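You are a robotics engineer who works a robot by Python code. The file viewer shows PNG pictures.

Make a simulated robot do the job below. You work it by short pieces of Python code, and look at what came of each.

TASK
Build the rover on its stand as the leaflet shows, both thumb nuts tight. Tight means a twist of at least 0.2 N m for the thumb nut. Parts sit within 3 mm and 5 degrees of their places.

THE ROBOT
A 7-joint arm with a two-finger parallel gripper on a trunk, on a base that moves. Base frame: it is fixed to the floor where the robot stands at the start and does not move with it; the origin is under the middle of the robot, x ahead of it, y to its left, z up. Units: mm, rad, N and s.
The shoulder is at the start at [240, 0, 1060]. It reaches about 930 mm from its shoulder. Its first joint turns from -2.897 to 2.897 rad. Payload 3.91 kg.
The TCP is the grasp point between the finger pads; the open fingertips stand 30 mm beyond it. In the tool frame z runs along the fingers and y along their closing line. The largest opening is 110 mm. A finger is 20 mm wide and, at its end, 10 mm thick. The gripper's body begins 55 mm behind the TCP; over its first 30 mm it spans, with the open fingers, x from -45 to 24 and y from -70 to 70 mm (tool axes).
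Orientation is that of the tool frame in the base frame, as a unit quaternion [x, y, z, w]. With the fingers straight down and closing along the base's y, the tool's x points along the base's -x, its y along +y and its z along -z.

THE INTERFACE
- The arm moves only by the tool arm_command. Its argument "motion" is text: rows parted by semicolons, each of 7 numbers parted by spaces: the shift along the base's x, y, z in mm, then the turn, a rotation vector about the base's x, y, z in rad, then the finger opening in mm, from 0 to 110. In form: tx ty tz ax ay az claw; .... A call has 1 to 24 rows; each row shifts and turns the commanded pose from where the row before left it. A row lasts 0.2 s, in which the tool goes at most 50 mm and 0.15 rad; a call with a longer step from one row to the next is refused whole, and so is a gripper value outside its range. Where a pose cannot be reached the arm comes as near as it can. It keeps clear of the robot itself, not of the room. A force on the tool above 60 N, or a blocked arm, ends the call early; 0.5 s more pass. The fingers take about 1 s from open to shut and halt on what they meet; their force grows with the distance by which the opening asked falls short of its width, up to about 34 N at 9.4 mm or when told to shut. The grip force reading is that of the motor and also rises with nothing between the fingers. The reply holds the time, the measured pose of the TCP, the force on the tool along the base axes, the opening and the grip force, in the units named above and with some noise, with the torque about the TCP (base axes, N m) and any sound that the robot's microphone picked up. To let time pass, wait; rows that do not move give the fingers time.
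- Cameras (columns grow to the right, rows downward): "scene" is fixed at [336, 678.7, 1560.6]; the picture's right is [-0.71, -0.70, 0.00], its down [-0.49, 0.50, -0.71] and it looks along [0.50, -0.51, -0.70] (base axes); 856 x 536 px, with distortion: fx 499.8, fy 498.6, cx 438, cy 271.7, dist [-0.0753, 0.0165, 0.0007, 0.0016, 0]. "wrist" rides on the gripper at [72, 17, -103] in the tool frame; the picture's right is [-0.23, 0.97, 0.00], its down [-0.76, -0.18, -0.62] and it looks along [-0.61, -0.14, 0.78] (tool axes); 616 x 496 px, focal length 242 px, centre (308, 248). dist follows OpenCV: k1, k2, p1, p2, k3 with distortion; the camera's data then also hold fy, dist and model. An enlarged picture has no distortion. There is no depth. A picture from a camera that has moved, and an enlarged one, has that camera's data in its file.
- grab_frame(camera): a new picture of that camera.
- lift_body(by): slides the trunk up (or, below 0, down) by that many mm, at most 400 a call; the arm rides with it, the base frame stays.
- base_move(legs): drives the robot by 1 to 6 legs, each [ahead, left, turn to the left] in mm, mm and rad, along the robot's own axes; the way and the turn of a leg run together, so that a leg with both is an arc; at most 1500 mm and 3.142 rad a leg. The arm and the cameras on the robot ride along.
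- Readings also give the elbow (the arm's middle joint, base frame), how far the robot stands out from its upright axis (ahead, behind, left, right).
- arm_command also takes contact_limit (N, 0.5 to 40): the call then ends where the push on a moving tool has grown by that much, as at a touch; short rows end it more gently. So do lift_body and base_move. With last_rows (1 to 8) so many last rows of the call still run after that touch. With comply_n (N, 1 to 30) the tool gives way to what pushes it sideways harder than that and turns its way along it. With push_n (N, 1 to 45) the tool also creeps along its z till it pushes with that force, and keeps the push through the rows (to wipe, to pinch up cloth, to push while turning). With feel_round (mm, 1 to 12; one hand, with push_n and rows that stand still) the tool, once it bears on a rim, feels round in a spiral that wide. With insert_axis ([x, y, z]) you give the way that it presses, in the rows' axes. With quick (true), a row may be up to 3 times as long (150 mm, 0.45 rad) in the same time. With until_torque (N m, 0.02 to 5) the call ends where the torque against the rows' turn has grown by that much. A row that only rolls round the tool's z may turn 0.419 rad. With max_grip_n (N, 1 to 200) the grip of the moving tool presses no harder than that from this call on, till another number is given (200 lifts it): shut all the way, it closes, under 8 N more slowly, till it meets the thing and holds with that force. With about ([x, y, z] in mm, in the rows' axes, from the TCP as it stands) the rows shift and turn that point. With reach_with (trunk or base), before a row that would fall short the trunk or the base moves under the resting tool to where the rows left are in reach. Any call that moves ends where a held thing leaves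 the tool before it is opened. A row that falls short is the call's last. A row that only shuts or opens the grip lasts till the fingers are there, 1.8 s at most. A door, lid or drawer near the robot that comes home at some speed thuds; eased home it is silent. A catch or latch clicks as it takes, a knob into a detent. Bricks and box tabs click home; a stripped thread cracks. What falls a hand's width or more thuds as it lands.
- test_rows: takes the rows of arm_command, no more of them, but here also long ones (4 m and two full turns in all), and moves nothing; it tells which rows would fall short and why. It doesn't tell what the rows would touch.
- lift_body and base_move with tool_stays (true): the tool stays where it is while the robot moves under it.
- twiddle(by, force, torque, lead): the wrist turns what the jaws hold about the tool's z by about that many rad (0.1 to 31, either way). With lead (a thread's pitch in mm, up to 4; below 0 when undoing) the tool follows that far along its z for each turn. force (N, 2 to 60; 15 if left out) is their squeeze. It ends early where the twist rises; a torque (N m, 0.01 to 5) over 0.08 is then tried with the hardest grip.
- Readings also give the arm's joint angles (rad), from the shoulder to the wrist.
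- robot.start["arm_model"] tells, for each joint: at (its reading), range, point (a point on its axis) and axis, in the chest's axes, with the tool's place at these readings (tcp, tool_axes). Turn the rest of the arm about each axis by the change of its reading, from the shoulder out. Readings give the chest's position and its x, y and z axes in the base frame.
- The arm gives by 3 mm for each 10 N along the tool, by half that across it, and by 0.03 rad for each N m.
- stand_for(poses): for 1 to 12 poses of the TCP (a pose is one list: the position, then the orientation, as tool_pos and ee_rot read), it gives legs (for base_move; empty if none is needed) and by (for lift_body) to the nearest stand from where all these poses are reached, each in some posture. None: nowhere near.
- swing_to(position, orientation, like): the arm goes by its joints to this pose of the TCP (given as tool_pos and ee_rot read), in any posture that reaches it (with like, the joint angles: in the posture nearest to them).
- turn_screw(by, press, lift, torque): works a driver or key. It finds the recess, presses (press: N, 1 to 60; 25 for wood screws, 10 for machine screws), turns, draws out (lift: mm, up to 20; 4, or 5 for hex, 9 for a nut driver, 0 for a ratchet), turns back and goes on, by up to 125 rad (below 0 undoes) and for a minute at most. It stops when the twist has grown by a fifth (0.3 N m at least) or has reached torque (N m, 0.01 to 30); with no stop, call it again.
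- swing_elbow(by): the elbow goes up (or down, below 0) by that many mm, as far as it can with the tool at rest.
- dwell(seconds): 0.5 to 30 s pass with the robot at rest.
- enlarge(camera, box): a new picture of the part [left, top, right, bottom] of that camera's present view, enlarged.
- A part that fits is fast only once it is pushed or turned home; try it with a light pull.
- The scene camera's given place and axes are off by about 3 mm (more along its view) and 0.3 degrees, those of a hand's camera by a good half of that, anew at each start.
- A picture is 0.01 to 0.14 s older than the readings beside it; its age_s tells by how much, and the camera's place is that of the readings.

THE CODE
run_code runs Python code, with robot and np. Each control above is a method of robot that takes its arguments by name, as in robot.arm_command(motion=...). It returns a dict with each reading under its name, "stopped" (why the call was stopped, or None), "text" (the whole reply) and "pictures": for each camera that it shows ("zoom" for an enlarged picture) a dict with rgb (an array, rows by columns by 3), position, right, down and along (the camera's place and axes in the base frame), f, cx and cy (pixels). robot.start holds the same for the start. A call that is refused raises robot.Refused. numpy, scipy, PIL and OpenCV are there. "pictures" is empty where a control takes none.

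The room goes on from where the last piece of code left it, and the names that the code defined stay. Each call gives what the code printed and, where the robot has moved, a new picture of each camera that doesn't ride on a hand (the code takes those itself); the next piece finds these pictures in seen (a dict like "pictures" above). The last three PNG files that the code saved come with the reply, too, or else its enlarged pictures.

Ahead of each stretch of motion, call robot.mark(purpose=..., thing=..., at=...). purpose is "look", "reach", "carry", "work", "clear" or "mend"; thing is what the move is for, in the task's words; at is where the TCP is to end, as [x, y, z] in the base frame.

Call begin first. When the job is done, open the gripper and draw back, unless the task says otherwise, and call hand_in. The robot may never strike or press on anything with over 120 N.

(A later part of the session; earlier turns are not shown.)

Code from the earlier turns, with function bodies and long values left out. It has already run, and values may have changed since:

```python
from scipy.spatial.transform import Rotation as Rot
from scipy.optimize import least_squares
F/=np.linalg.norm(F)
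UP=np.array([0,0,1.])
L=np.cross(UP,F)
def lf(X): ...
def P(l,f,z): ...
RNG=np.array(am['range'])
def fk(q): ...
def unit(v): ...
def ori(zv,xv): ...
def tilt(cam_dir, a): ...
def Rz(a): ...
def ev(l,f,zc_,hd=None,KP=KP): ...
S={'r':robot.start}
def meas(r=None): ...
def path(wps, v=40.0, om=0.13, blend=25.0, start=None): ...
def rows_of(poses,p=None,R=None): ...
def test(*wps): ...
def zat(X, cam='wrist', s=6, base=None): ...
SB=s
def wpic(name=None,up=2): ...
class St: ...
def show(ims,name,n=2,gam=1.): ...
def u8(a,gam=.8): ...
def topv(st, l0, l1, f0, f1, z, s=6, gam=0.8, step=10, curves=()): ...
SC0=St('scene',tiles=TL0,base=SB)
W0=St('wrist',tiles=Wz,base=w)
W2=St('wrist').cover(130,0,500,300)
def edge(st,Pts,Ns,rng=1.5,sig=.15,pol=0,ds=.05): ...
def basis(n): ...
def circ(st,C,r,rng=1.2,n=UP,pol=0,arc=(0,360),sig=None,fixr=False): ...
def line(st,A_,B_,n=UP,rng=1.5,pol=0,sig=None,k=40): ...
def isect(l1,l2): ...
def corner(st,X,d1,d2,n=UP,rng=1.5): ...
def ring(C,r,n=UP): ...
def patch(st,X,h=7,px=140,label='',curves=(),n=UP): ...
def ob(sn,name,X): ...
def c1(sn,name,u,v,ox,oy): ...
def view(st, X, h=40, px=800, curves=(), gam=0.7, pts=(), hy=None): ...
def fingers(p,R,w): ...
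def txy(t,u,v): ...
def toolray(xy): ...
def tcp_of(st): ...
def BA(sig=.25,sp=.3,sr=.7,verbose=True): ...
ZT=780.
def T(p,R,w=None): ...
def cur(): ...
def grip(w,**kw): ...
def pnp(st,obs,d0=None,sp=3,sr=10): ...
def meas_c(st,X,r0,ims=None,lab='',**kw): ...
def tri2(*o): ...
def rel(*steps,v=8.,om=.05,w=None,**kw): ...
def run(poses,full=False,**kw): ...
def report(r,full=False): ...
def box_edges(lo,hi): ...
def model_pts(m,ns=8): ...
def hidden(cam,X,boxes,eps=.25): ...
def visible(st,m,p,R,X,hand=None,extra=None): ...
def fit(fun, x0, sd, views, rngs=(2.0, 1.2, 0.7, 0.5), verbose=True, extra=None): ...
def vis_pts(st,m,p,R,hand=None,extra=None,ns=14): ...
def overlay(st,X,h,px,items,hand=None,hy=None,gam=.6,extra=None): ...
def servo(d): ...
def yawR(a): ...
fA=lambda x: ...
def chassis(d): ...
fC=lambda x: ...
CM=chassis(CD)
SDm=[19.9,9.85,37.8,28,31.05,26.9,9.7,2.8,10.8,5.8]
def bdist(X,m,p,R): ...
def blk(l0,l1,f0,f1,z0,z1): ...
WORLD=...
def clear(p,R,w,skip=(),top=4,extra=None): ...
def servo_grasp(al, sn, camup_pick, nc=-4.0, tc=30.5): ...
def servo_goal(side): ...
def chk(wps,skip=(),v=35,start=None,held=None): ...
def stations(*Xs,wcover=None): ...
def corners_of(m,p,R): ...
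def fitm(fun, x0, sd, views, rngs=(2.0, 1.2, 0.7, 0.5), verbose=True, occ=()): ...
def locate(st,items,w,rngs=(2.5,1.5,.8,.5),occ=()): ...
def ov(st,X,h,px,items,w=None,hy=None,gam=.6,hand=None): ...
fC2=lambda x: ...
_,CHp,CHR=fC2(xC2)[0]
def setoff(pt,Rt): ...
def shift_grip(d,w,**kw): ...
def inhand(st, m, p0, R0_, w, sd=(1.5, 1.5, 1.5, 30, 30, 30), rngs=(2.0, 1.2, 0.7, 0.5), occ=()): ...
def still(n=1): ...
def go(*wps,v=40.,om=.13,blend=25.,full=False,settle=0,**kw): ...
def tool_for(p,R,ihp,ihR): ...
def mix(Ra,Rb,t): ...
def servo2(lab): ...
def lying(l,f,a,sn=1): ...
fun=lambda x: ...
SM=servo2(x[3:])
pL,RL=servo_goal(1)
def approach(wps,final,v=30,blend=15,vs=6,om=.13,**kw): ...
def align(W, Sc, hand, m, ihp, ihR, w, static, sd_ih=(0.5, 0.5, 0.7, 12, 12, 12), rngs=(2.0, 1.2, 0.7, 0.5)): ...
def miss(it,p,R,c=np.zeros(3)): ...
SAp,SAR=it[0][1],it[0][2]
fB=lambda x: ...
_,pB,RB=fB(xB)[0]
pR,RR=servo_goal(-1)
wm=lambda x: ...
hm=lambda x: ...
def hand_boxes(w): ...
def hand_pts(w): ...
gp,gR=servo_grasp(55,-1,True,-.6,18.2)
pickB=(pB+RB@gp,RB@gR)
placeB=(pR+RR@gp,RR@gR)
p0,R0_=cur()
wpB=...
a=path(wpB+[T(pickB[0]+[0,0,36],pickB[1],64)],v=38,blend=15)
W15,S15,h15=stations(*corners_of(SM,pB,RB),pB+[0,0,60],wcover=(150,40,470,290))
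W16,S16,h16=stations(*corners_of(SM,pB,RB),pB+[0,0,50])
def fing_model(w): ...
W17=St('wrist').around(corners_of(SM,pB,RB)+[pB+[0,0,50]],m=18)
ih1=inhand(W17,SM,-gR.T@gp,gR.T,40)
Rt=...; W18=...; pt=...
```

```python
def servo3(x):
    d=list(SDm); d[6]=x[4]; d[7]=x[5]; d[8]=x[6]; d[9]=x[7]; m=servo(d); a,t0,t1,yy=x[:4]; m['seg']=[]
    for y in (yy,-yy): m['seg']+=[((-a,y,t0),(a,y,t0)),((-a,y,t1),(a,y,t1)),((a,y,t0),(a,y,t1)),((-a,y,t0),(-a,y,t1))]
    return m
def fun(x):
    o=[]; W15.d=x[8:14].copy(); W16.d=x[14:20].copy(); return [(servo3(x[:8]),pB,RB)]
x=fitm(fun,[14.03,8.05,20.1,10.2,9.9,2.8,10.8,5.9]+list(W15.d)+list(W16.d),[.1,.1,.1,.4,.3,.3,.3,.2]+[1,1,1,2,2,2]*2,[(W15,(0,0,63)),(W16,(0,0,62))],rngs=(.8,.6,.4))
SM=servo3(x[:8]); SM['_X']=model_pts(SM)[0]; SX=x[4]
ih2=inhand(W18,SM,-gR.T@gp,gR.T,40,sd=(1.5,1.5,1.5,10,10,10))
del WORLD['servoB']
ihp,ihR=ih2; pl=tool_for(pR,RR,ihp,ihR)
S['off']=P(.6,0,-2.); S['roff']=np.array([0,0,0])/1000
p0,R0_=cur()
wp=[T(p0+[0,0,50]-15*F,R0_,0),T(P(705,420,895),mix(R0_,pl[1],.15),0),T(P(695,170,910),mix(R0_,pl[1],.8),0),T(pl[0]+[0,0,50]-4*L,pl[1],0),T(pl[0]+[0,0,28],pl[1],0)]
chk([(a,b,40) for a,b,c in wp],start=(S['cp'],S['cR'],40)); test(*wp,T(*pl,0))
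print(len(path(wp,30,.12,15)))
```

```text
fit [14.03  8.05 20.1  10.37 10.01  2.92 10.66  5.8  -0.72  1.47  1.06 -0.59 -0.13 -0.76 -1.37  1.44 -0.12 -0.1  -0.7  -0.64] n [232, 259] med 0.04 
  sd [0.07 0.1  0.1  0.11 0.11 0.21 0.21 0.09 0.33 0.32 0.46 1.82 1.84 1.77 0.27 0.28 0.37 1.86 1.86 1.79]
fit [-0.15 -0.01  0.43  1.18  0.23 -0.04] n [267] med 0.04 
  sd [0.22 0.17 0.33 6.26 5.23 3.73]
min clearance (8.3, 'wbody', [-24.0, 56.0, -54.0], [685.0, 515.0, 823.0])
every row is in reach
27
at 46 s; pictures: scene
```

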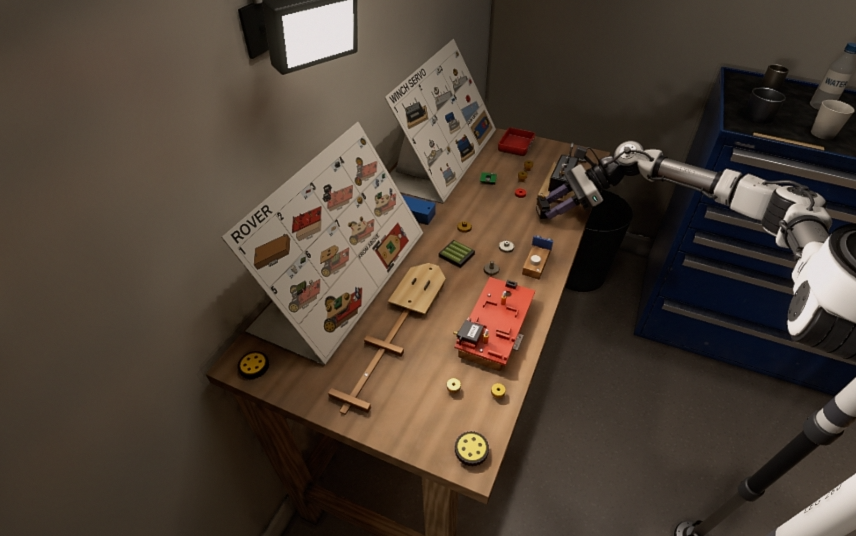

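```python
a=path(wp,36,.14,15); print(len(a)); r=run(a)
if not r['stopped']:
    go(T(pl[0]+[0,0,13.5],pl[1],0),v=6,om=.05)
    pts=corners_of(SM,pR+[0,0,15],RR)+corners_of(SM,pR,RR)
    W19,S19,h19=stations(*pts,wcover=(130,60,480,300)); wpic('w.png')
    STAT=[(CM,CHp,CHR),(SM,SAp,SAR)]
    it,h=align(W19,S19,h19,SM,ihp,ihR,40,STAT)
    d,a=miss(it[0],pR,RR,np.array([0,0,29.5]))
    show([ov(W19,pR+RR@[0,0,25]+[0,0,8],48,850,it,40,hy=42),ov(S19,pR+RR@[0,0,15]+[0,0,10],48,850,it,hand=h,hy=42)],'a.png')
```

```text
24
t 51.1 lf [661.93  49.29 876.8 ] err lf [ 0.84 -0.78 -0.96] rerr [-0.21  0.85  8.01] 
 F(lf) [ 0.09  0.89 -0.8 ] T [-0.   -0.02 -0.02] w 39.0 g 16.6 q [0.686, 1.883, -1.754, 2.41, -2.149, 1.136, -1.567] 
  {} 
t 52.2 lf [662.33  49.66 861.9 ] err lf [ 1.24 -0.42 -1.36] rerr [2.74 2.01 4.5 ] 
 F(lf) [-0.47 -0.18  0.5 ] T [-0.    0.01  0.  ] w 39.0 g 16.2 q [0.672, 1.857, -1.798, 2.403, -2.197, 1.134, -1.553] 
  {} 
cam tcp - cmd [ 2.08  0.18 -2.63] [ 1.3  -1.38  5.32]
fit [ 0.39  0.48  0.06  1.02 -1.08  1.76  0.18  0.09 -0.24 -4.35  2.84  1.49] n [964, 266] med 0.09 
  sd [0.2  0.24 0.17 1.35 1.08 0.87 0.14 0.13 0.2  5.7  5.3  3.45]
true tcp - cmd [ 2.27 -0.01 -2.29] [2.43 0.06 3.92]
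part - goal (l,f,z) [ 1.41 -0.13 13.39] rot (l,f,z) mrad [ 6.72 -2.    5.2 ]
at 52 s; pictures: scene, w.png, a.png
```

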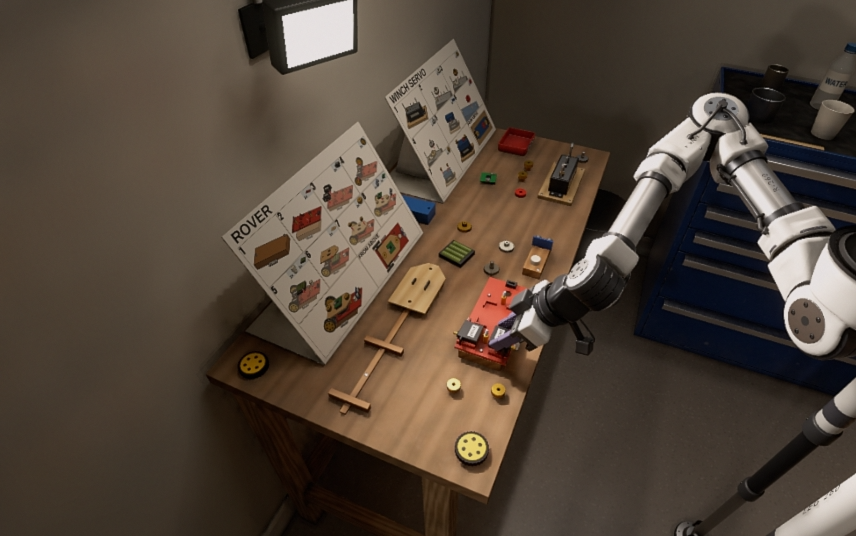

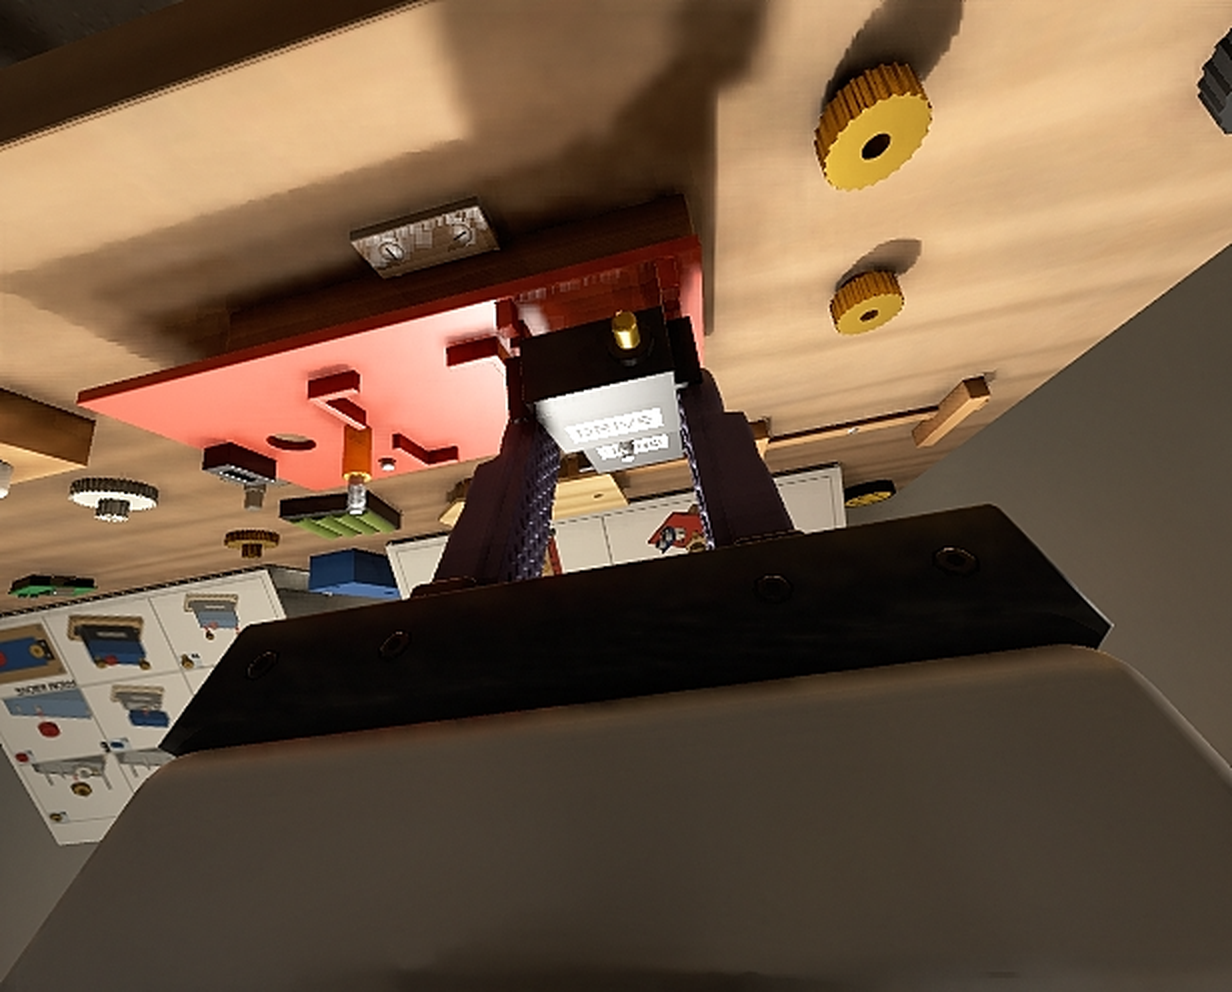

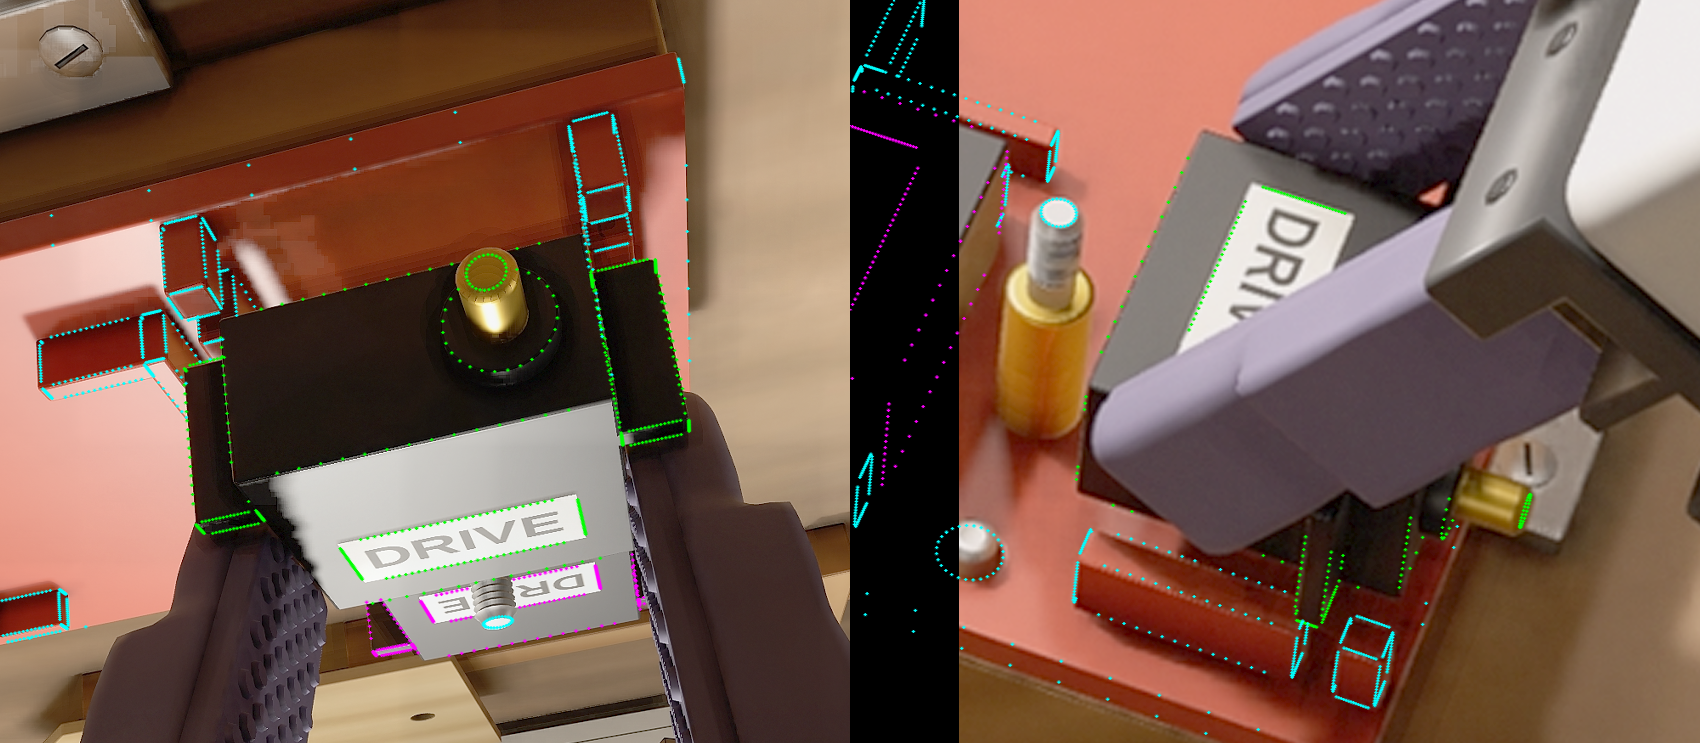

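```python
r=rel(np.r_[P(-1.15,.1,-1.5),-.6*a],P(0,0,-3),P(0,0,-11),v=3,contact_limit=5)
W20,S20,h20=stations(*pts,wcover=(200,100,400,280))
it,h=align(W20,S20,h20,SM,ihp,ihR,40,STAT)
d,a=miss(it[0],pR,RR,np.array([0,0,29.5]))
show([ov(W20,pR+RR@[0,0,25]+[0,0,4],48,850,it,40,hy=42),ov(S20,pR+RR@[0,0,15]+[0,0,5],48,850,it,hand=h,hy=42)],'a.png')
```

```text
t 54.2 lf [660.95  49.34 847.5 ] err lf [ 1.01 -0.83 -2.  ] rerr [-1.24 -1.24  7.26] 
 F(lf) [0.07 1.21 0.3 ] T [0.02 0.04 0.02] w 39.0 g 15.9 q [0.658, 1.836, -1.834, 2.409, -2.25, 1.145, -1.529] 
  {'stopped in row 7': "the force on the tool changed by as much as was asked; the commanded pose now lies on the row's line, as far along as the tool got"} stopped in row 7: the force on the tool changed by as much as was asked; the commanded pose now lies on the row's line, as far along as the tool got
cam tcp - cmd [-0.03 -0.34 -1.63] [-1.46 -3.07  7.45]
fit [ 0.2   0.48  0.77 -0.27 -1.77  1.95  0.41  0.17 -0.5  -4.3   3.78 -0.08] n [742, 138] med 0.11 
  sd [0.22 0.27 0.18 1.5  1.21 1.08 0.15 0.14 0.2  5.53 4.93 3.47]
true tcp - cmd [ 0.83 -0.13 -1.37] [-0.13 -2.81  5.17]
part - goal (l,f,z) [-1.43  0.03  0.65] rot (l,f,z) mrad [-1.67  0.01  4.58]
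at 54 s; pictures: scene, a.png
```

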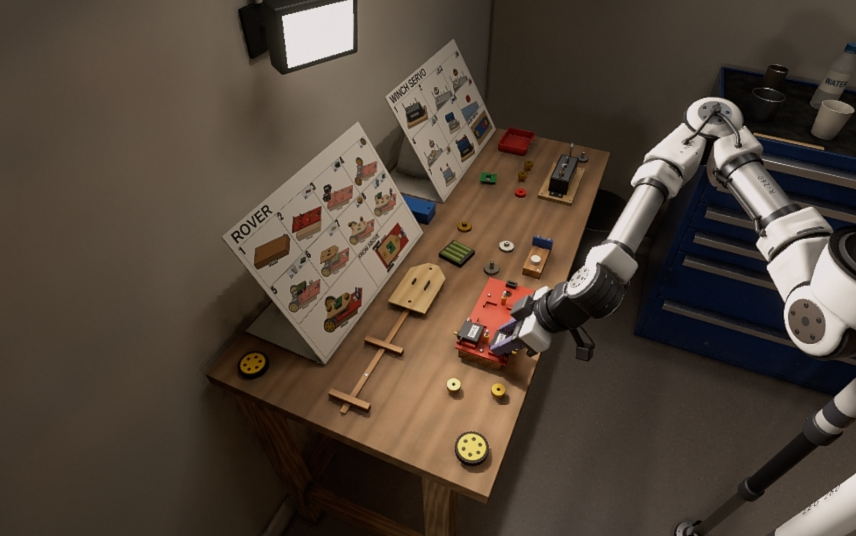

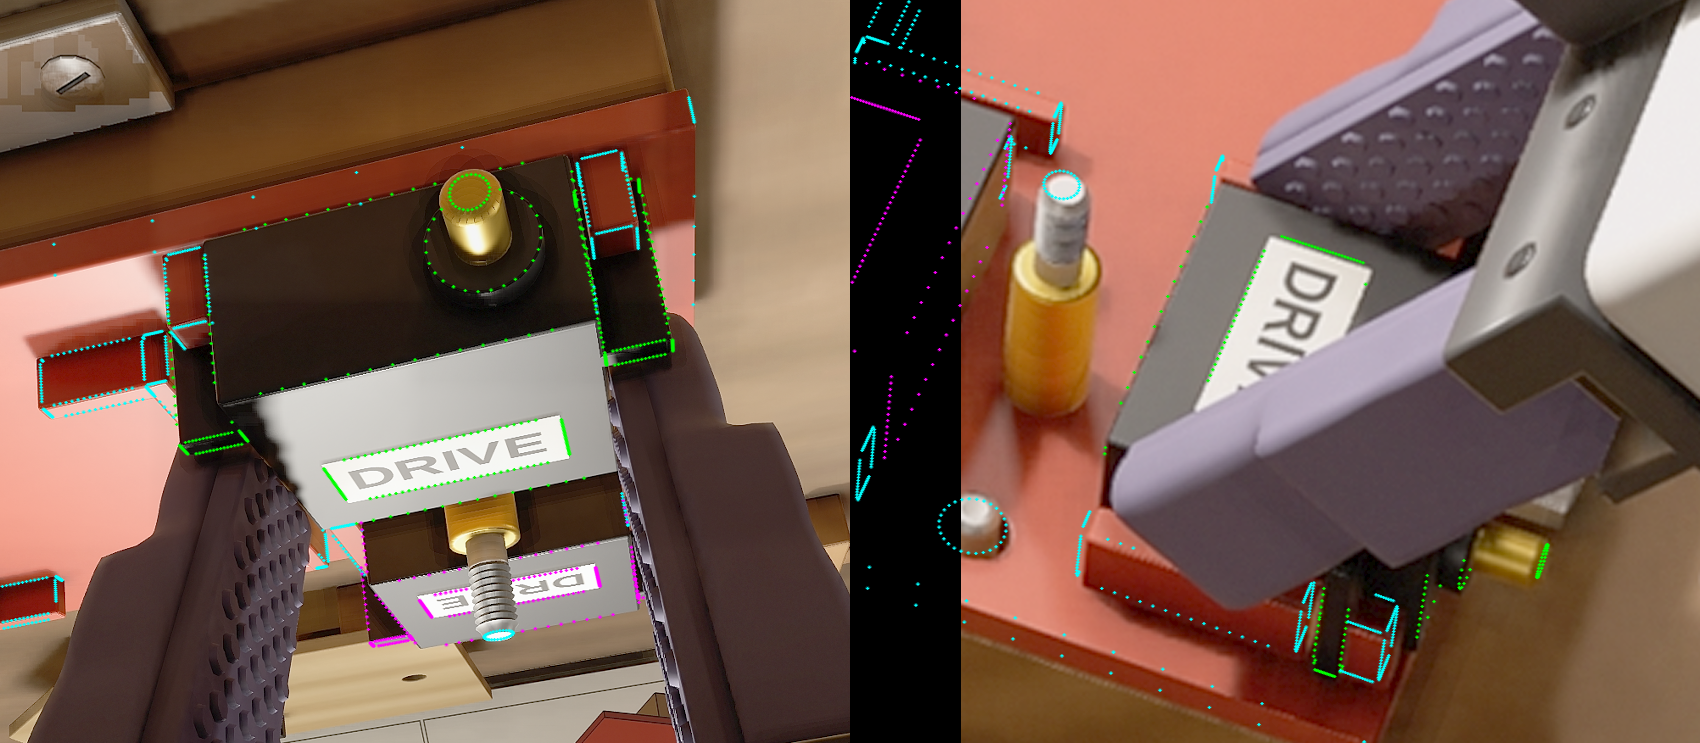

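```python
SBp,SBR=it[0][1],it[0][2]; WORLD['servoR']=(SM,SBp,SBR); setoff(h[0],h[1])
W2.tiles and None
show([topv(st,610,690,-190,-110,792,8,step=10) for st in (SC0,W0,W2)]+[topv(SC0,1040,1120,-200,-120,792,8,step=10)],'a.png')
```

```text
at 54 s; pictures: a.png
```

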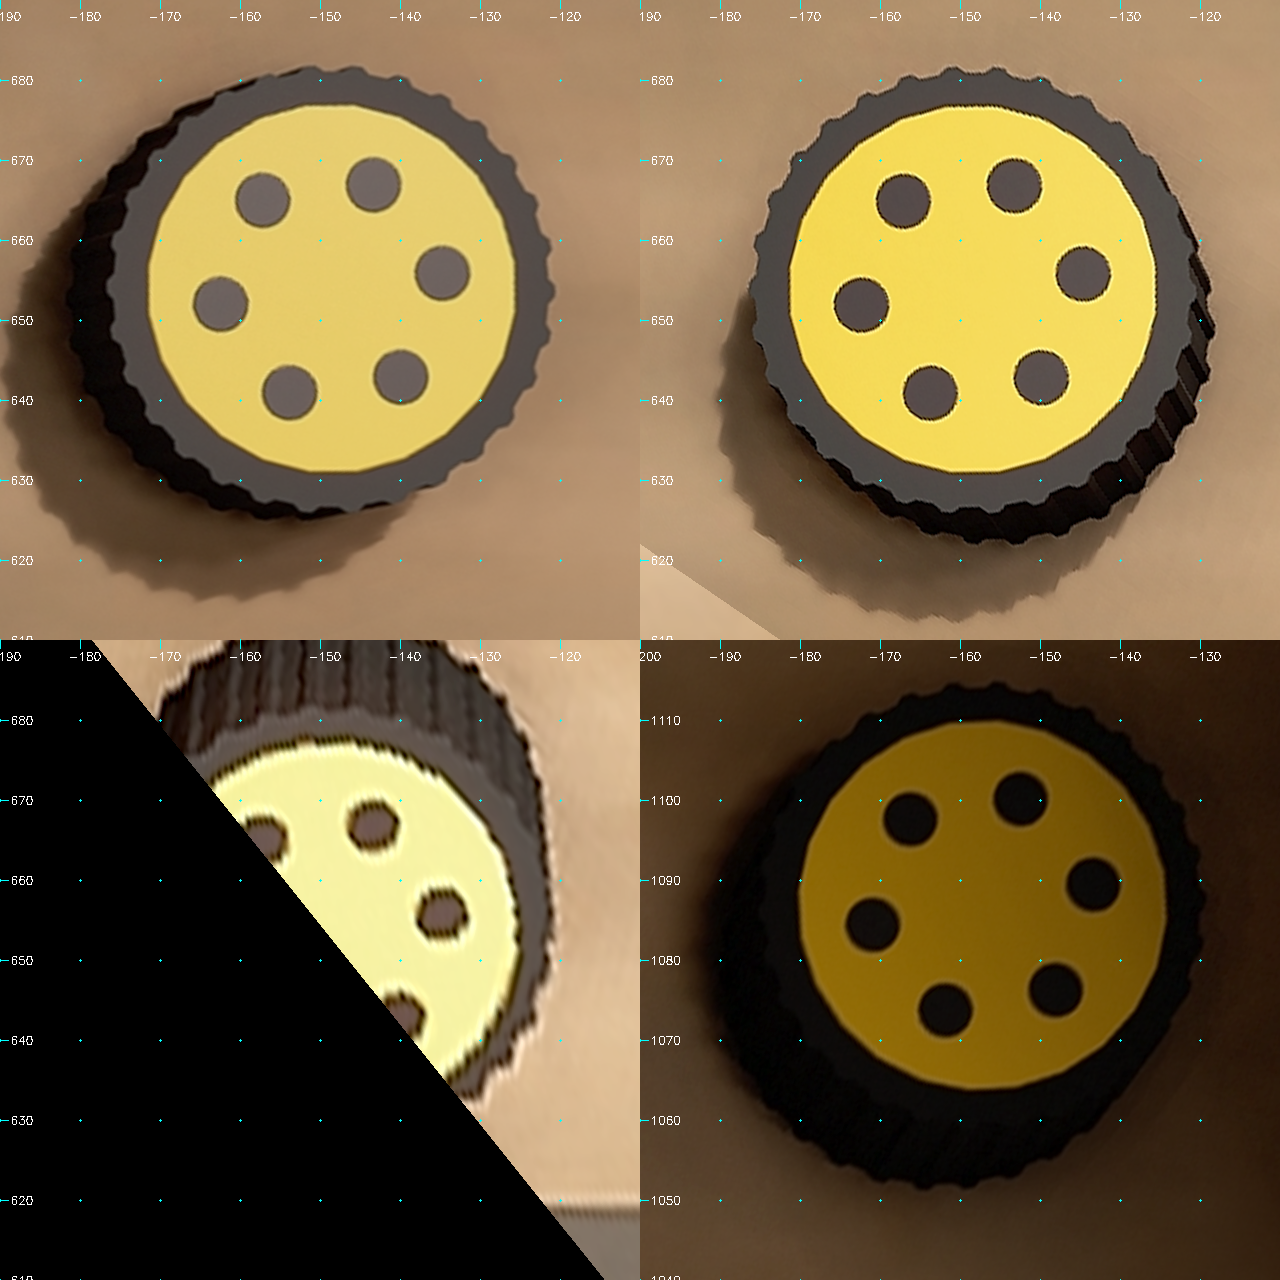

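```python
def wheel(d):
    rd,r0,ry=d
    return {'circ':[((rd*np.cos(k*np.pi/3),rd*np.sin(k*np.pi/3),12.1),r0) for k in range(6)]+[((0,0,12.1),ry)],
     'occ':[((-a,-b,0),(a,b,12)) for a,b in ((27,7),(24.5,13.5),(19.5,19.5),(13.5,24.5),(7,27))]}
fW=lambda x:[(wheel(x[4:]),P(x[0],x[1],x[2]),yawR(x[3]))]
xW=fitm(fW,[654,-148.5,780,.14,14,3.4,22.9],[1,1,.7,.05,.3,.3,.3],[(SC0,None),(W0,(0,0,110))],rngs=(1,.6,.5))
WM=wheel(xW[4:]); WM['_X']=model_pts(WM)[0]; _,pWn,RWn=fW(xW)[0]
xF=fitm(lambda x:[(WM,P(x[0],x[1],xW[2]),yawR(x[2]))],[1087,-157.3,.18],[1,1,.05],[(SC0,None)],rngs=(1,.6,.5)); pWf,RWf=P(xF[0],xF[1],xW[2]),yawR(xF[2])
WORLD['wheelN']=(WM,pWn,RWn); WORLD['wheelF']=(WM,pWf,RWf)
def wheel_pick(pW,hand_dir,al,camup,off=3.,gap=1.):
    a=np.radians(al);n=unit(hand_dir);z=-(np.cos(a)*UP+np.sin(a)*n);s=np.cos(a)*n-np.sin(a)*UP
    tip=np.r_[pW[:2],ZT]+gap*UP+off*n-9.7*s; return tip-30*z,ori(z,-s if camup else s)
pk=wheel_pick(pWn,L,30,True)
def shaft(p,R): return p+R@np.array([SX,0,37.8+2.92]),R[:,2]
sp_,sa_=shaft(pR,RR); print('boss face',lf(sp_),lf(sa_))
Rw=Rot.from_rotvec(np.pi/2*unit(np.cross(UP,sa_))).as_matrix()
plw=(sp_+Rw@(pk[0]-np.r_[pWn[:2],ZT]),Rw@pk[1])
print(lf(pk[0]),clear(*pk,66)); print(lf(plw[0]),lf(plw[1][:,2]),lf(plw[1][:,0]),clear(*plw,56),clear(*plw,68))
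ev(0,0,1160,0.,[('now',*cur()),('pick',*pk),('up',pk[0]+[0,0,50],pk[1]),('pre',plw[0]-14*L,plw[1]),('place',*plw)])
```

```text
fit [ 653.89 -148.48  779.77    0.14   14.      3.47   22.89] n [189, 186] med 0.00 
  sd [0.05 0.05 0.12 0.   0.05 0.03 0.09]
fit [1087.02 -157.1     0.18] n [165] med 0.11 
  sd [0.1  0.1  0.01]
boss face [649.03  39.96 818.07] [-1.   -0.01 -0.  ]
[ 663.49 -148.48  811.83] [(0.4, 'table', [-10.0, 33.0, 30.0]), (5.3, 'wheelN', [-10.0, 33.0, 30.0]), (53.0, 'nutB', [-12.0, -48.0, -9.0]), (58.0, 'nutA', [-7.0, -48.0, 8.0])]
[617.2   39.74 827.67] [ 0.87  0.01 -0.5 ] [-0.5   0.   -0.87] [(2.0, 'servoR', [-10.0, -28.0, 30.0]), (6.1, 'chassis', [-7.0, -30.0, 30.0]), (18.8, 'stand', [-1.0, -28.0, 30.0]), (19.9, 'tabs', [10.0, -36.0, 30.0])] [(4.5, 'servoR', [-10.0, -34.0, 30.0]), (6.1, 'chassis', [-7.0, -34.0, 30.0]), (16.3, 'nutA', [10.0, 44.0, 30.0]), (18.9, 'stand', [-1.0, -34.0, 30.0])]
base 0 0 1160
      now [ 0.66  1.51 -2.01  2.32 -2.56  1.23 -1.59] 0.000 [ 436.  377. 1125.]
     pick [-0.11  1.37 -1.78  1.31 -1.25  1.59 -2.11] 0.000 [ 573.  143. 1082.]
       up [-0.1   1.5  -1.8   1.37 -1.13  1.58 -2.09] 0.000 [ 579.  149. 1125.]
      pre [ 0.05  1.82 -2.57  2.47 -2.86  1.59 -0.52] 0.213 [ 558.  212. 1220.]
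    place [ 0.08  1.82 -2.57  2.44 -2.86  1.55 -0.56] 0.235 [ 554.  223. 1220.]
at 54 s; pictures: none, as the robot has not moved
```

```python
def best_q(pos,R,chest,hd,q0):
    Rb=Rz(hd);p1=Rb.T@(pos-chest);R1=Rb.T@R;mid=RNG.mean(1);hw=(RNG[:,1]-RNG[:,0])/2
    def f(q):
        p,Rc,_,_=fk(q); m=np.minimum(q-RNG[:,0],RNG[:,1]-q)
        return np.r_[(p-p1)*.3,Rot.from_matrix(Rc@R1.T).as_rotvec()*100,np.exp(-m/.12)]
    r=least_squares(f,np.clip(q0,RNG[:,0]+1e-3,RNG[:,1]-1e-3),bounds=(RNG[:,0],RNG[:,1])); q=r.x
    return q,np.linalg.norm(r.fun[:6]),np.minimum(q-RNG[:,0],RNG[:,1]-q).min()
qn=np.array(S['r']['joint angles'])
for al in (35,40,45,50):
  for roll in (-20,0,20):
    pk=wheel_pick(pWn,L,al,True); Rw2=Rot.from_rotvec(np.radians(roll)*L).as_matrix()@Rw
    plw=(sp_+Rw2@(pk[0]-np.r_[pWn[:2],ZT]),Rw2@pk[1]); o=[]
    for zc_ in (1060,1110,1160):
        q,e,m=best_q(plw[0]-12*L,plw[1],np.array([140,0,zc_]),0,qn); o.append('z%d e%.2f m%.2f'%(zc_,e,m))
    print(al,roll,lf(plw[1][:,2]),o,q,clear(*plw,66,top=3)[1:])
```

```text
35 -20 [ 0.82  0.2  -0.54] ['z1060 e2.74 m0.00', 'z1110 e0.06 m0.05', 'z1160 e0.18 m0.01'] [ 0.03  1.78 -2.55  2.42 -2.85  1.67 -0.91] [(9.7, 'chassis', [-7.0, 33.0, 30.0]), (10.4, 'table', [10.0, 43.0, 30.0])]
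35 0 [ 0.82  0.01 -0.57] ['z1060 e7.64 m0.00', 'z1110 e5.83 m0.00', 'z1160 e10.83 m0.00'] [ 0.01  1.92 -2.57  2.46 -2.86  1.45 -0.56] [(6.1, 'chassis', [-10.0, -33.0, 30.0]), (17.6, 'nutA', [10.0, 43.0, 30.0])]
35 20 [ 0.82 -0.19 -0.54] ['z1060 e8.43 m0.00', 'z1110 e5.04 m0.00', 'z1160 e6.81 m0.00'] [ 2.07  0.54 -2.57  2.45 -2.86  0.98 -2.66] [(3.3, 'chassis', [-10.0, -40.0, 30.0]), (9.0, 'tabs', [10.0, -43.0, 30.0])]
40 -20 [ 0.77  0.23 -0.6 ] ['z1060 e1.25 m0.00', 'z1110 e0.04 m0.06', 'z1160 e0.05 m0.09'] [ 0.1   1.77 -2.46  2.42 -2.77  1.62 -1.  ] [(9.8, 'chassis', [-7.0, 33.0, 30.0]), (11.4, 'table', [10.0, 43.0, 30.0])]
40 0 [ 0.77  0.01 -0.64] ['z1060 e6.51 m0.00', 'z1110 e2.09 m0.00', 'z1160 e6.63 m0.00'] [ 0.05  1.97 -2.57  2.47 -2.86  1.33 -0.58] [(6.0, 'chassis', [-10.0, -33.0, 30.0]), (18.2, 'nutA', [10.0, 43.0, 30.0])]
40 20 [ 0.77 -0.21 -0.61] ['z1060 e6.94 m0.00', 'z1110 e1.59 m0.00', 'z1160 e2.98 m0.00'] [ 2.07  0.48 -2.57  2.46 -2.86  1.11 -2.68] [(3.3, 'chassis', [-10.0, -40.0, 30.0]), (10.7, 'tabs', [10.0, -43.0, 30.0])]
45 -20 [ 0.71  0.25 -0.66] ['z1060 e0.07 m0.01', 'z1110 e0.03 m0.07', 'z1160 e0.01 m0.15'] [ 0.17  1.76 -2.36  2.41 -2.68  1.58 -1.11] [(9.8, 'chassis', [-10.0, 33.0, 30.0]), (12.5, 'table', [10.0, 43.0, 30.0])]
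45 0 [ 0.71  0.01 -0.71] ['z1060 e4.46 m0.00', 'z1110 e0.09 m0.01', 'z1160 e2.27 m0.00'] [ 0.21  1.93 -2.47  2.47 -2.86  1.23 -0.74] [(6.0, 'chassis', [-10.0, -33.0, 30.0]), (18.9, 'nutA', [10.0, 43.0, 30.0])]
45 20 [ 0.71 -0.23 -0.67] ['z1060 e4.88 m0.00', 'z1110 e0.09 m0.01', 'z1160 e0.14 m0.02'] [ 1.74  0.55 -2.33  2.47 -2.85  1.2  -2.5 ] [(3.3, 'chassis', [-10.0, -40.0, 30.0]), (11.9, 'stand', [-10.0, -43.0, 30.0])]
50 -20 [ 0.64  0.27 -0.72] ['z1060 e0.05 m0.04', 'z1110 e0.02 m0.09', 'z1160 e0.01 m0.17'] [ 0.24  1.72 -2.27  2.4  -2.59  1.56 -1.22] [(9.7, 'chassis', [-10.0, 33.0, 30.0]), (13.7, 'table', [10.0, 43.0, 30.0])]
50 0 [ 0.64  0.01 -0.77] ['z1060 e1.64 m0.00', 'z1110 e0.05 m0.03', 'z1160 e0.05 m0.08'] [ 0.47  1.75 -2.27  2.46 -2.78  1.23 -1.1 ] [(5.9, 'chassis', [-10.0, -33.0, 30.0]), (19.7, 'nutA', [10.0, 43.0, 30.0])]
50 20 [ 0.64 -0.26 -0.72] ['z1060 e2.04 m0.00', 'z1110 e0.05 m0.03', 'z1160 e0.03 m0.11'] [ 1.37  0.78 -2.09  2.46 -2.74  1.2  -2.22] [(3.3, 'chassis', [-10.0, -40.0, 30.0]), (11.8, 'stand', [-10.0, -43.0, 30.0])]
at 54 s; pictures: none, as the robot has not moved
```

```python
spL,saL=shaft(pL,RL)
def wheel_place(pk,pW,hand_dir,sp,sa,roll):
    # rotation taking UP->sa and hand_dir->UP (rolled about sa)
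    n=unit(hand_dir); A_=np.column_stack([UP,n,np.cross(UP,n)]); u=Rot.from_rotvec(np.radians(roll)*L).apply(UP); u=unit(u-(u@sa)*sa); B_=np.column_stack([sa,u,np.cross(sa,u)]); Rw=B_@A_.T
    return sp+Rw@(pk[0]-np.r_[pW[:2],ZT]),Rw@pk[1]
hdg=np.arctan2(L[1],L[0])
def score(l,f,zc_,poses,hd=hdg):
    chest=P(l,f,zc_)-Rz(hd)@np.array([100.,0,0]); o=[]
    for n,p,R in poses:
        Rb=Rz(hd); d=Rb.T@(p-chest)-[100,0,0]; q0=np.array([-np.arctan2(d[1],d[0])+.7,1.6,-1.8,1.6,-1.5,1.4,-1.])
        q,e,m=best_q(p,R,chest,hd,q0); o.append('%s %.2f%s'%(n,m,'!' if e>.3 else ''))
    print((l,f,zc_),' | '.join(o))
hd_f=unit(-L-.6*F)
ps=[]
for al in (30,45):
    pkf=wheel_pick(pWf,hd_f,al,False); ps.append(('far%d'%al,*pkf)); print(al,clear(*pkf,68))
    for roll in (0,20):
        p,R=wheel_place(pkf,pWf,hd_f,spL,saL,roll); ps.append(('L%d/%d'%(al,roll),p+14*L,R)); print('  ',roll,lf(R[:,2]),clear(p+14*L,R,66,top=3))
ps+=[('nutA',P(648,-30,815),tilt(-F,0)),('stud1',P(702,50,865),tilt(-F,0)),('caster',P(678,310,830),tilt(-F,0)),('board',P(880,600,815),tilt(-F+.5*L,0)),('boardpl',P(702,100,875),tilt(-F,0))]
for l,f,zc_ in [(340,150,1060),(370,100,1160),(370,150,1160),(400,150,1160),(400,150,1100),(400,200,1160),(430,150,1160)]: score(l,f,zc_,ps)
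```

```text
30 [(0.4, 'table', [10.0, 34.0, 30.0]), (6.5, 'wheelF', [4.0, 34.0, 30.0]), (16.4, 'leafbase', [-10.0, -44.0, 30.0]), (27.8, 'leaf', [-24.0, -56.0, -66.0])]
   0 [-0.87 -0.   -0.5 ] [(-1.7, 'leaf', [-48.0, -48.0, -250.0]), (11.0, 'deck', [-46.0, -25.0, -58.0]), (17.6, 'servoL', [10.0, -33.0, 30.0])]
   20 [-0.87 -0.18 -0.47] [(-2.0, 'leaf', [-48.0, -28.0, -235.0]), (4.5, 'deck', [-46.0, -25.0, -58.0]), (9.8, 'table', [-10.0, -43.0, 30.0])]
45 [(0.4, 'table', [10.0, 34.0, 30.0]), (6.5, 'wheelF', [1.0, -34.0, 24.0]), (19.7, 'leafbase', [-7.0, -44.0, 30.0]), (35.3, 'leaf', [-24.0, -56.0, -54.0])]
   0 [-0.71 -0.   -0.71] [(17.5, 'servoL', [10.0, -33.0, 30.0]), (18.7, 'chassis', [10.0, -33.0, 30.0]), (26.7, 'table', [-10.0, 33.0, 30.0])]
   20 [-0.71 -0.25 -0.66] [(12.7, 'table', [-10.0, -43.0, 30.0]), (17.3, 'chassis', [10.0, -40.0, 30.0]), (17.4, 'servoL', [10.0, -33.0, 30.0])]
(340, 150, 1060) far30 0.16! | L30/0 0.08 | L30/20 0.11 | far45 0.17! | L45/0 0.30 | L45/20 0.33 | nutA 0.27 | stud1 0.32 | caster 0.32 | board 0.57 | boardpl 0.29
(370, 100, 1160) far30 0.43 | L30/0 0.18 | L30/20 0.15 | far45 0.62 | L45/0 0.38 | L45/20 0.34 | nutA 0.20 | stud1 0.23 | caster 0.38 | board 0.17! | boardpl 0.21
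(370, 150, 1160) far30 0.16! | L30/0 0.19 | L30/20 0.19 | far45 0.17! | L45/0 0.40 | L45/20 0.39 | nutA 0.27 | stud1 0.26 | caster 0.30 | board 0.68 | boardpl 0.22
(400, 150, 1160) far30 0.47 | L30/0 0.26 | L30/20 0.26 | far45 0.63 | L45/0 0.44 | L45/20 0.45 | nutA 0.20 | stud1 0.18 | caster 0.22 | board 0.69 | boardpl 0.13
(400, 150, 1100) far30 0.64 | L30/0 0.24 | L30/20 0.26 | far45 0.65 | L45/0 0.41 | L45/20 0.45 | nutA 0.14 | stud1 0.14 | caster 0.17 | board 0.62 | boardpl 0.10
(400, 200, 1160) far30 0.16! | L30/0 0.27 | L30/20 0.29 | far45 0.16! | L45/0 0.45 | L45/20 0.50 | nutA 0.29 | stud1 0.24 | caster 0.16 | board 0.69 | boardpl 0.17
(430, 150, 1160) far30 0.71 | L30/0 0.31 | L30/20 0.32 | far45 0.60 | L45/0 0.47 | L45/20 0.50 | nutA 0.13 | stud1 0.09 | caster 0.15 | board 0.69 | boardpl 0.05
at 54 s; pictures: none, as the robot has not moved
```

```python
p0,R0_=cur()
robot.mark(purpose='clear',thing='servo',at=list(p0+[0,0,100]))
grip(48)
r=robot.lift_body(by=100); print(r['text']); S['r']=r
S['cp']=S['cp']+[0,0,100]
W21=St('wrist').cover(130,0,480,300); S21=St('scene',base=SB).around([CHp+CHR@np.array(v) for v in [(-10,60,0),(-10,-60,0),(120,60,30),(120,-60,30)]])
wpic('w.png')
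print('cam',lf(tcp_of(W21)[0]-S['cp']),'tool',lf(meas()[0]-S['cp']))
```

```text
t 55.0 lf [660.86  49.3  847.4 ] err lf [ 0.91 -0.87 -2.1 ] rerr [-1.24 -1.24  7.26] 
 F(lf) [-0.08 -0.35  0.  ] T [-0.02  0.05  0.  ] w 48.0 g 0.1 q [0.66, 1.836, -1.834, 2.409, -2.25, 1.145, -1.529] 
  {'mean force': [0.62, -0.27, 0.23]} 
time: 56.8
tool_pos: [634.3, 190.1, 948.8]
ee_rot: [-0.175, 0.937, 0.053, 0.297]
contact_force: [-0.1, 0.9, 0.1]
ft_torque: [0.01, 0.02, -0.02]
width: 48.0
grip_force: 0.0
joint angles: [0.66, 1.836, -1.834, 2.409, -2.248, 1.147, -1.529]
elbow: [537.0, -185.7, 1248.1]
trunk travel left (down, up): [-677.0, 6.0]
robot x, y, heading: [2.4, 2.2, -0.004]
stands out: [670.0, 340.0, 340.0, 340.0]
chest position: [139.7, 0.4, 1161.2]
chest axes: [[1.0, 0.0, 0.0], [0.0, 1.0, 0.0], [0.0, 0.0, 1.0]]
cam [-0.24 -1.44 -1.7 ] tool [ 0.27  0.81 -0.7 ]
at 57 s; pictures: scene, w.png
```

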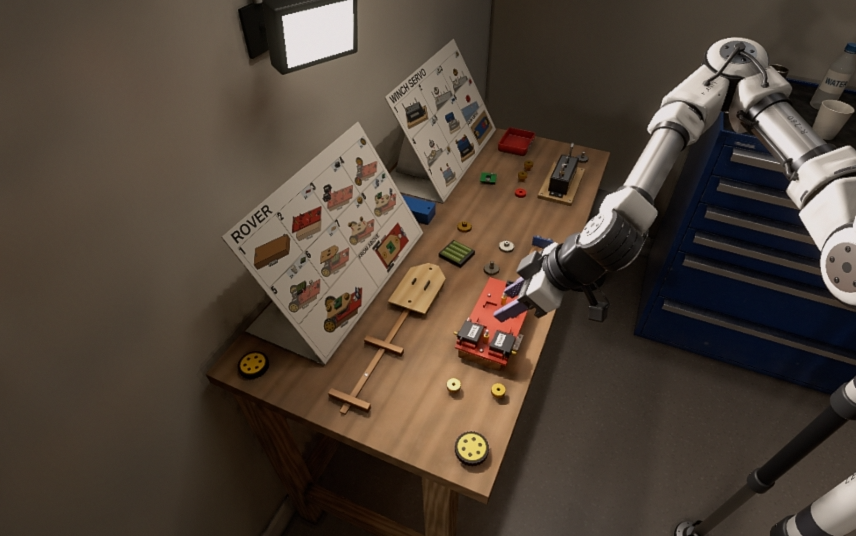

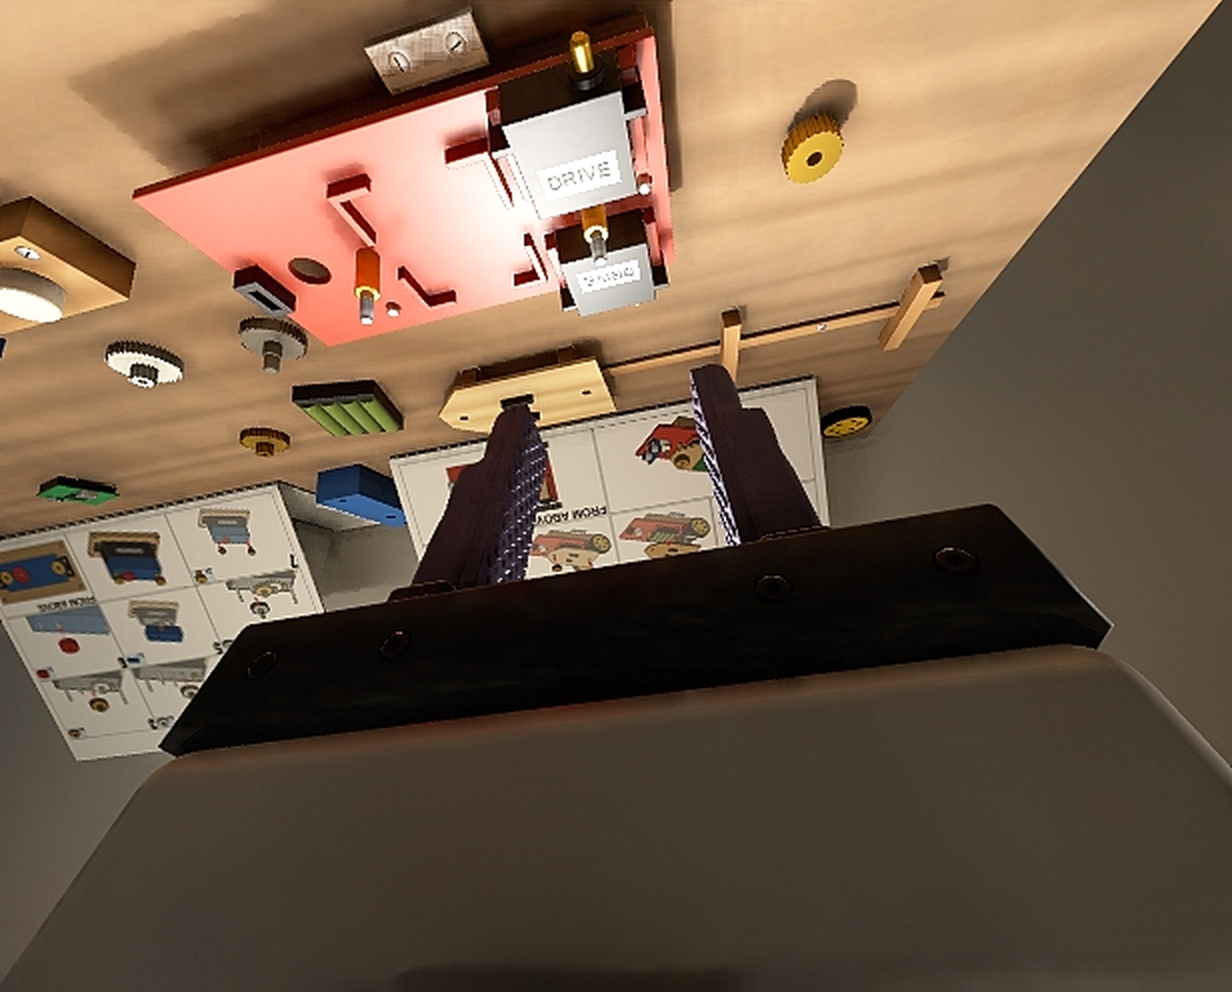

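```python
def rover_items(x):
    cp=P(x[0],x[1],807.95);cR=yawR(x[2]); out=[(CM,cp,cR)]
    for side,y in ((1,x[3:8]),(-1,x[8:13])):
        u=-cR[:,0];t=side*cR[:,1];R=np.column_stack([u,np.cross(t,u),t]); R=Rz(y[2])@Rot.from_rotvec(y[4]*cR[:,0]).as_matrix()@R
        ear=cp+cR@np.array([23+y[0],side*(41.45+y[1]),10.+y[3]]); out.append((SM,ear-29.5*R[:,2],R))
    return out
def fun(x): W21.d=x[13:19].copy(); return rover_items(x)
xr=fitm(fun,[701.5,26.9,-.005]+[0]*10+[0]*6,[.7,.7,.005]+[.6,1,.02,.3,.005]*2+[1.2]*3+[2.5]*3,[(W21,(0,0,48)),(S21,(*tcp_of(W21),48))],rngs=(2,1.2,.7,.5))
ROV=rover_items(xr); _,CHp,CHR=ROV[0]; WORLD['chassis'],WORLD['servoL'],WORLD['servoR']=ROV
show([ov(W21,CHp+25*F+[0,0,10],60,850,ROV,48,hy=55),ov(S21,CHp+25*F+[0,0,10],65,850,ROV,hy=60)],'a.png')
spR,saR=shaft(*ROV[2][1:]); spL,saL=shaft(*ROV[1][1:]); print(lf(spR),lf(saR),lf(spL),lf(saL))
S['off']=P(0,-.5,-1.5); S['roff']=np.zeros(3)
for hdn,roll in [(L,-20),(unit(L-.3*F),-20),(unit(L+.3*F),-20),(L,-12)]:
    pk=wheel_pick(pWn,hdn,45,True,off=.5,gap=.9); plw=wheel_place(pk,pWn,hdn,spR,-CHR[:,1],roll)
    print(Rot.from_matrix(pk[1]@S['cR'].T).magnitude(),Rot.from_matrix(plw[1]@pk[1].T).magnitude(),clear(*plw,68))
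    test(T(pk[0]+[0,0,40],pk[1],68),T(*pk,68),T(pk[0]+[0,0,50],pk[1],56),T(plw[0]-20*L+[0,0,40],plw[1],56),T(plw[0]-14*L,plw[1],56),T(*plw,56),T(plw[0]-30*plw[1][:,2],plw[1],68))
```

```text
fit [700.88  26.7   -0.    -0.06  -0.1   -0.     0.01  -0.     0.1    0.56  -0.     0.15   0.    -0.43  -0.05   0.88  -0.78  -2.73  -0.66] n [1213, 904] med 0.08 
  sd [0.06 0.07 0.   0.09 0.1  0.   0.14 0.   0.07 0.09 0.   0.13 0.   0.27 0.3  0.18 1.29 1.03 0.84]
[647.63  39.69 818.1 ] [-1. -0. -0.] [753.45  39.76 817.96] [ 1.  0. -0.]
1.3977302058403644 1.6006502009423078 [(4.4, 'servoR', [-10.0, -34.0, 30.0]), (9.8, 'chassis', [-10.0, 34.0, 30.0]), (10.0, 'table', [10.0, 44.0, 30.0]), (15.5, 'stand', [-10.0, 34.0, 30.0])]
every row is in reach
1.4236471703392608 1.5715752475952511 [(4.4, 'servoR', [-10.0, -34.0, 30.0]), (9.8, 'chassis', [-10.0, 34.0, 30.0]), (10.0, 'table', [10.0, 44.0, 30.0]), (15.5, 'stand', [-10.0, 34.0, 30.0])]
every row is in reach
1.4218943009122376 1.6695326263906516 [(4.4, 'servoR', [-10.0, -34.0, 30.0]), (9.8, 'chassis', [-10.0, 34.0, 30.0]), (10.0, 'table', [10.0, 44.0, 30.0]), (15.5, 'stand', [-10.0, 34.0, 30.0])]
every row is in reach
1.3977302058403644 1.581538124555014 [(4.5, 'servoR', [-10.0, -34.0, 30.0]), (9.5, 'chassis', [-7.0, -34.0, 30.0]), (15.4, 'table', [10.0, 44.0, 30.0]), (17.2, 'nutA', [4.0, 44.0, 30.0])]
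every row is in reach
at 57 s; pictures: scene, a.png
```

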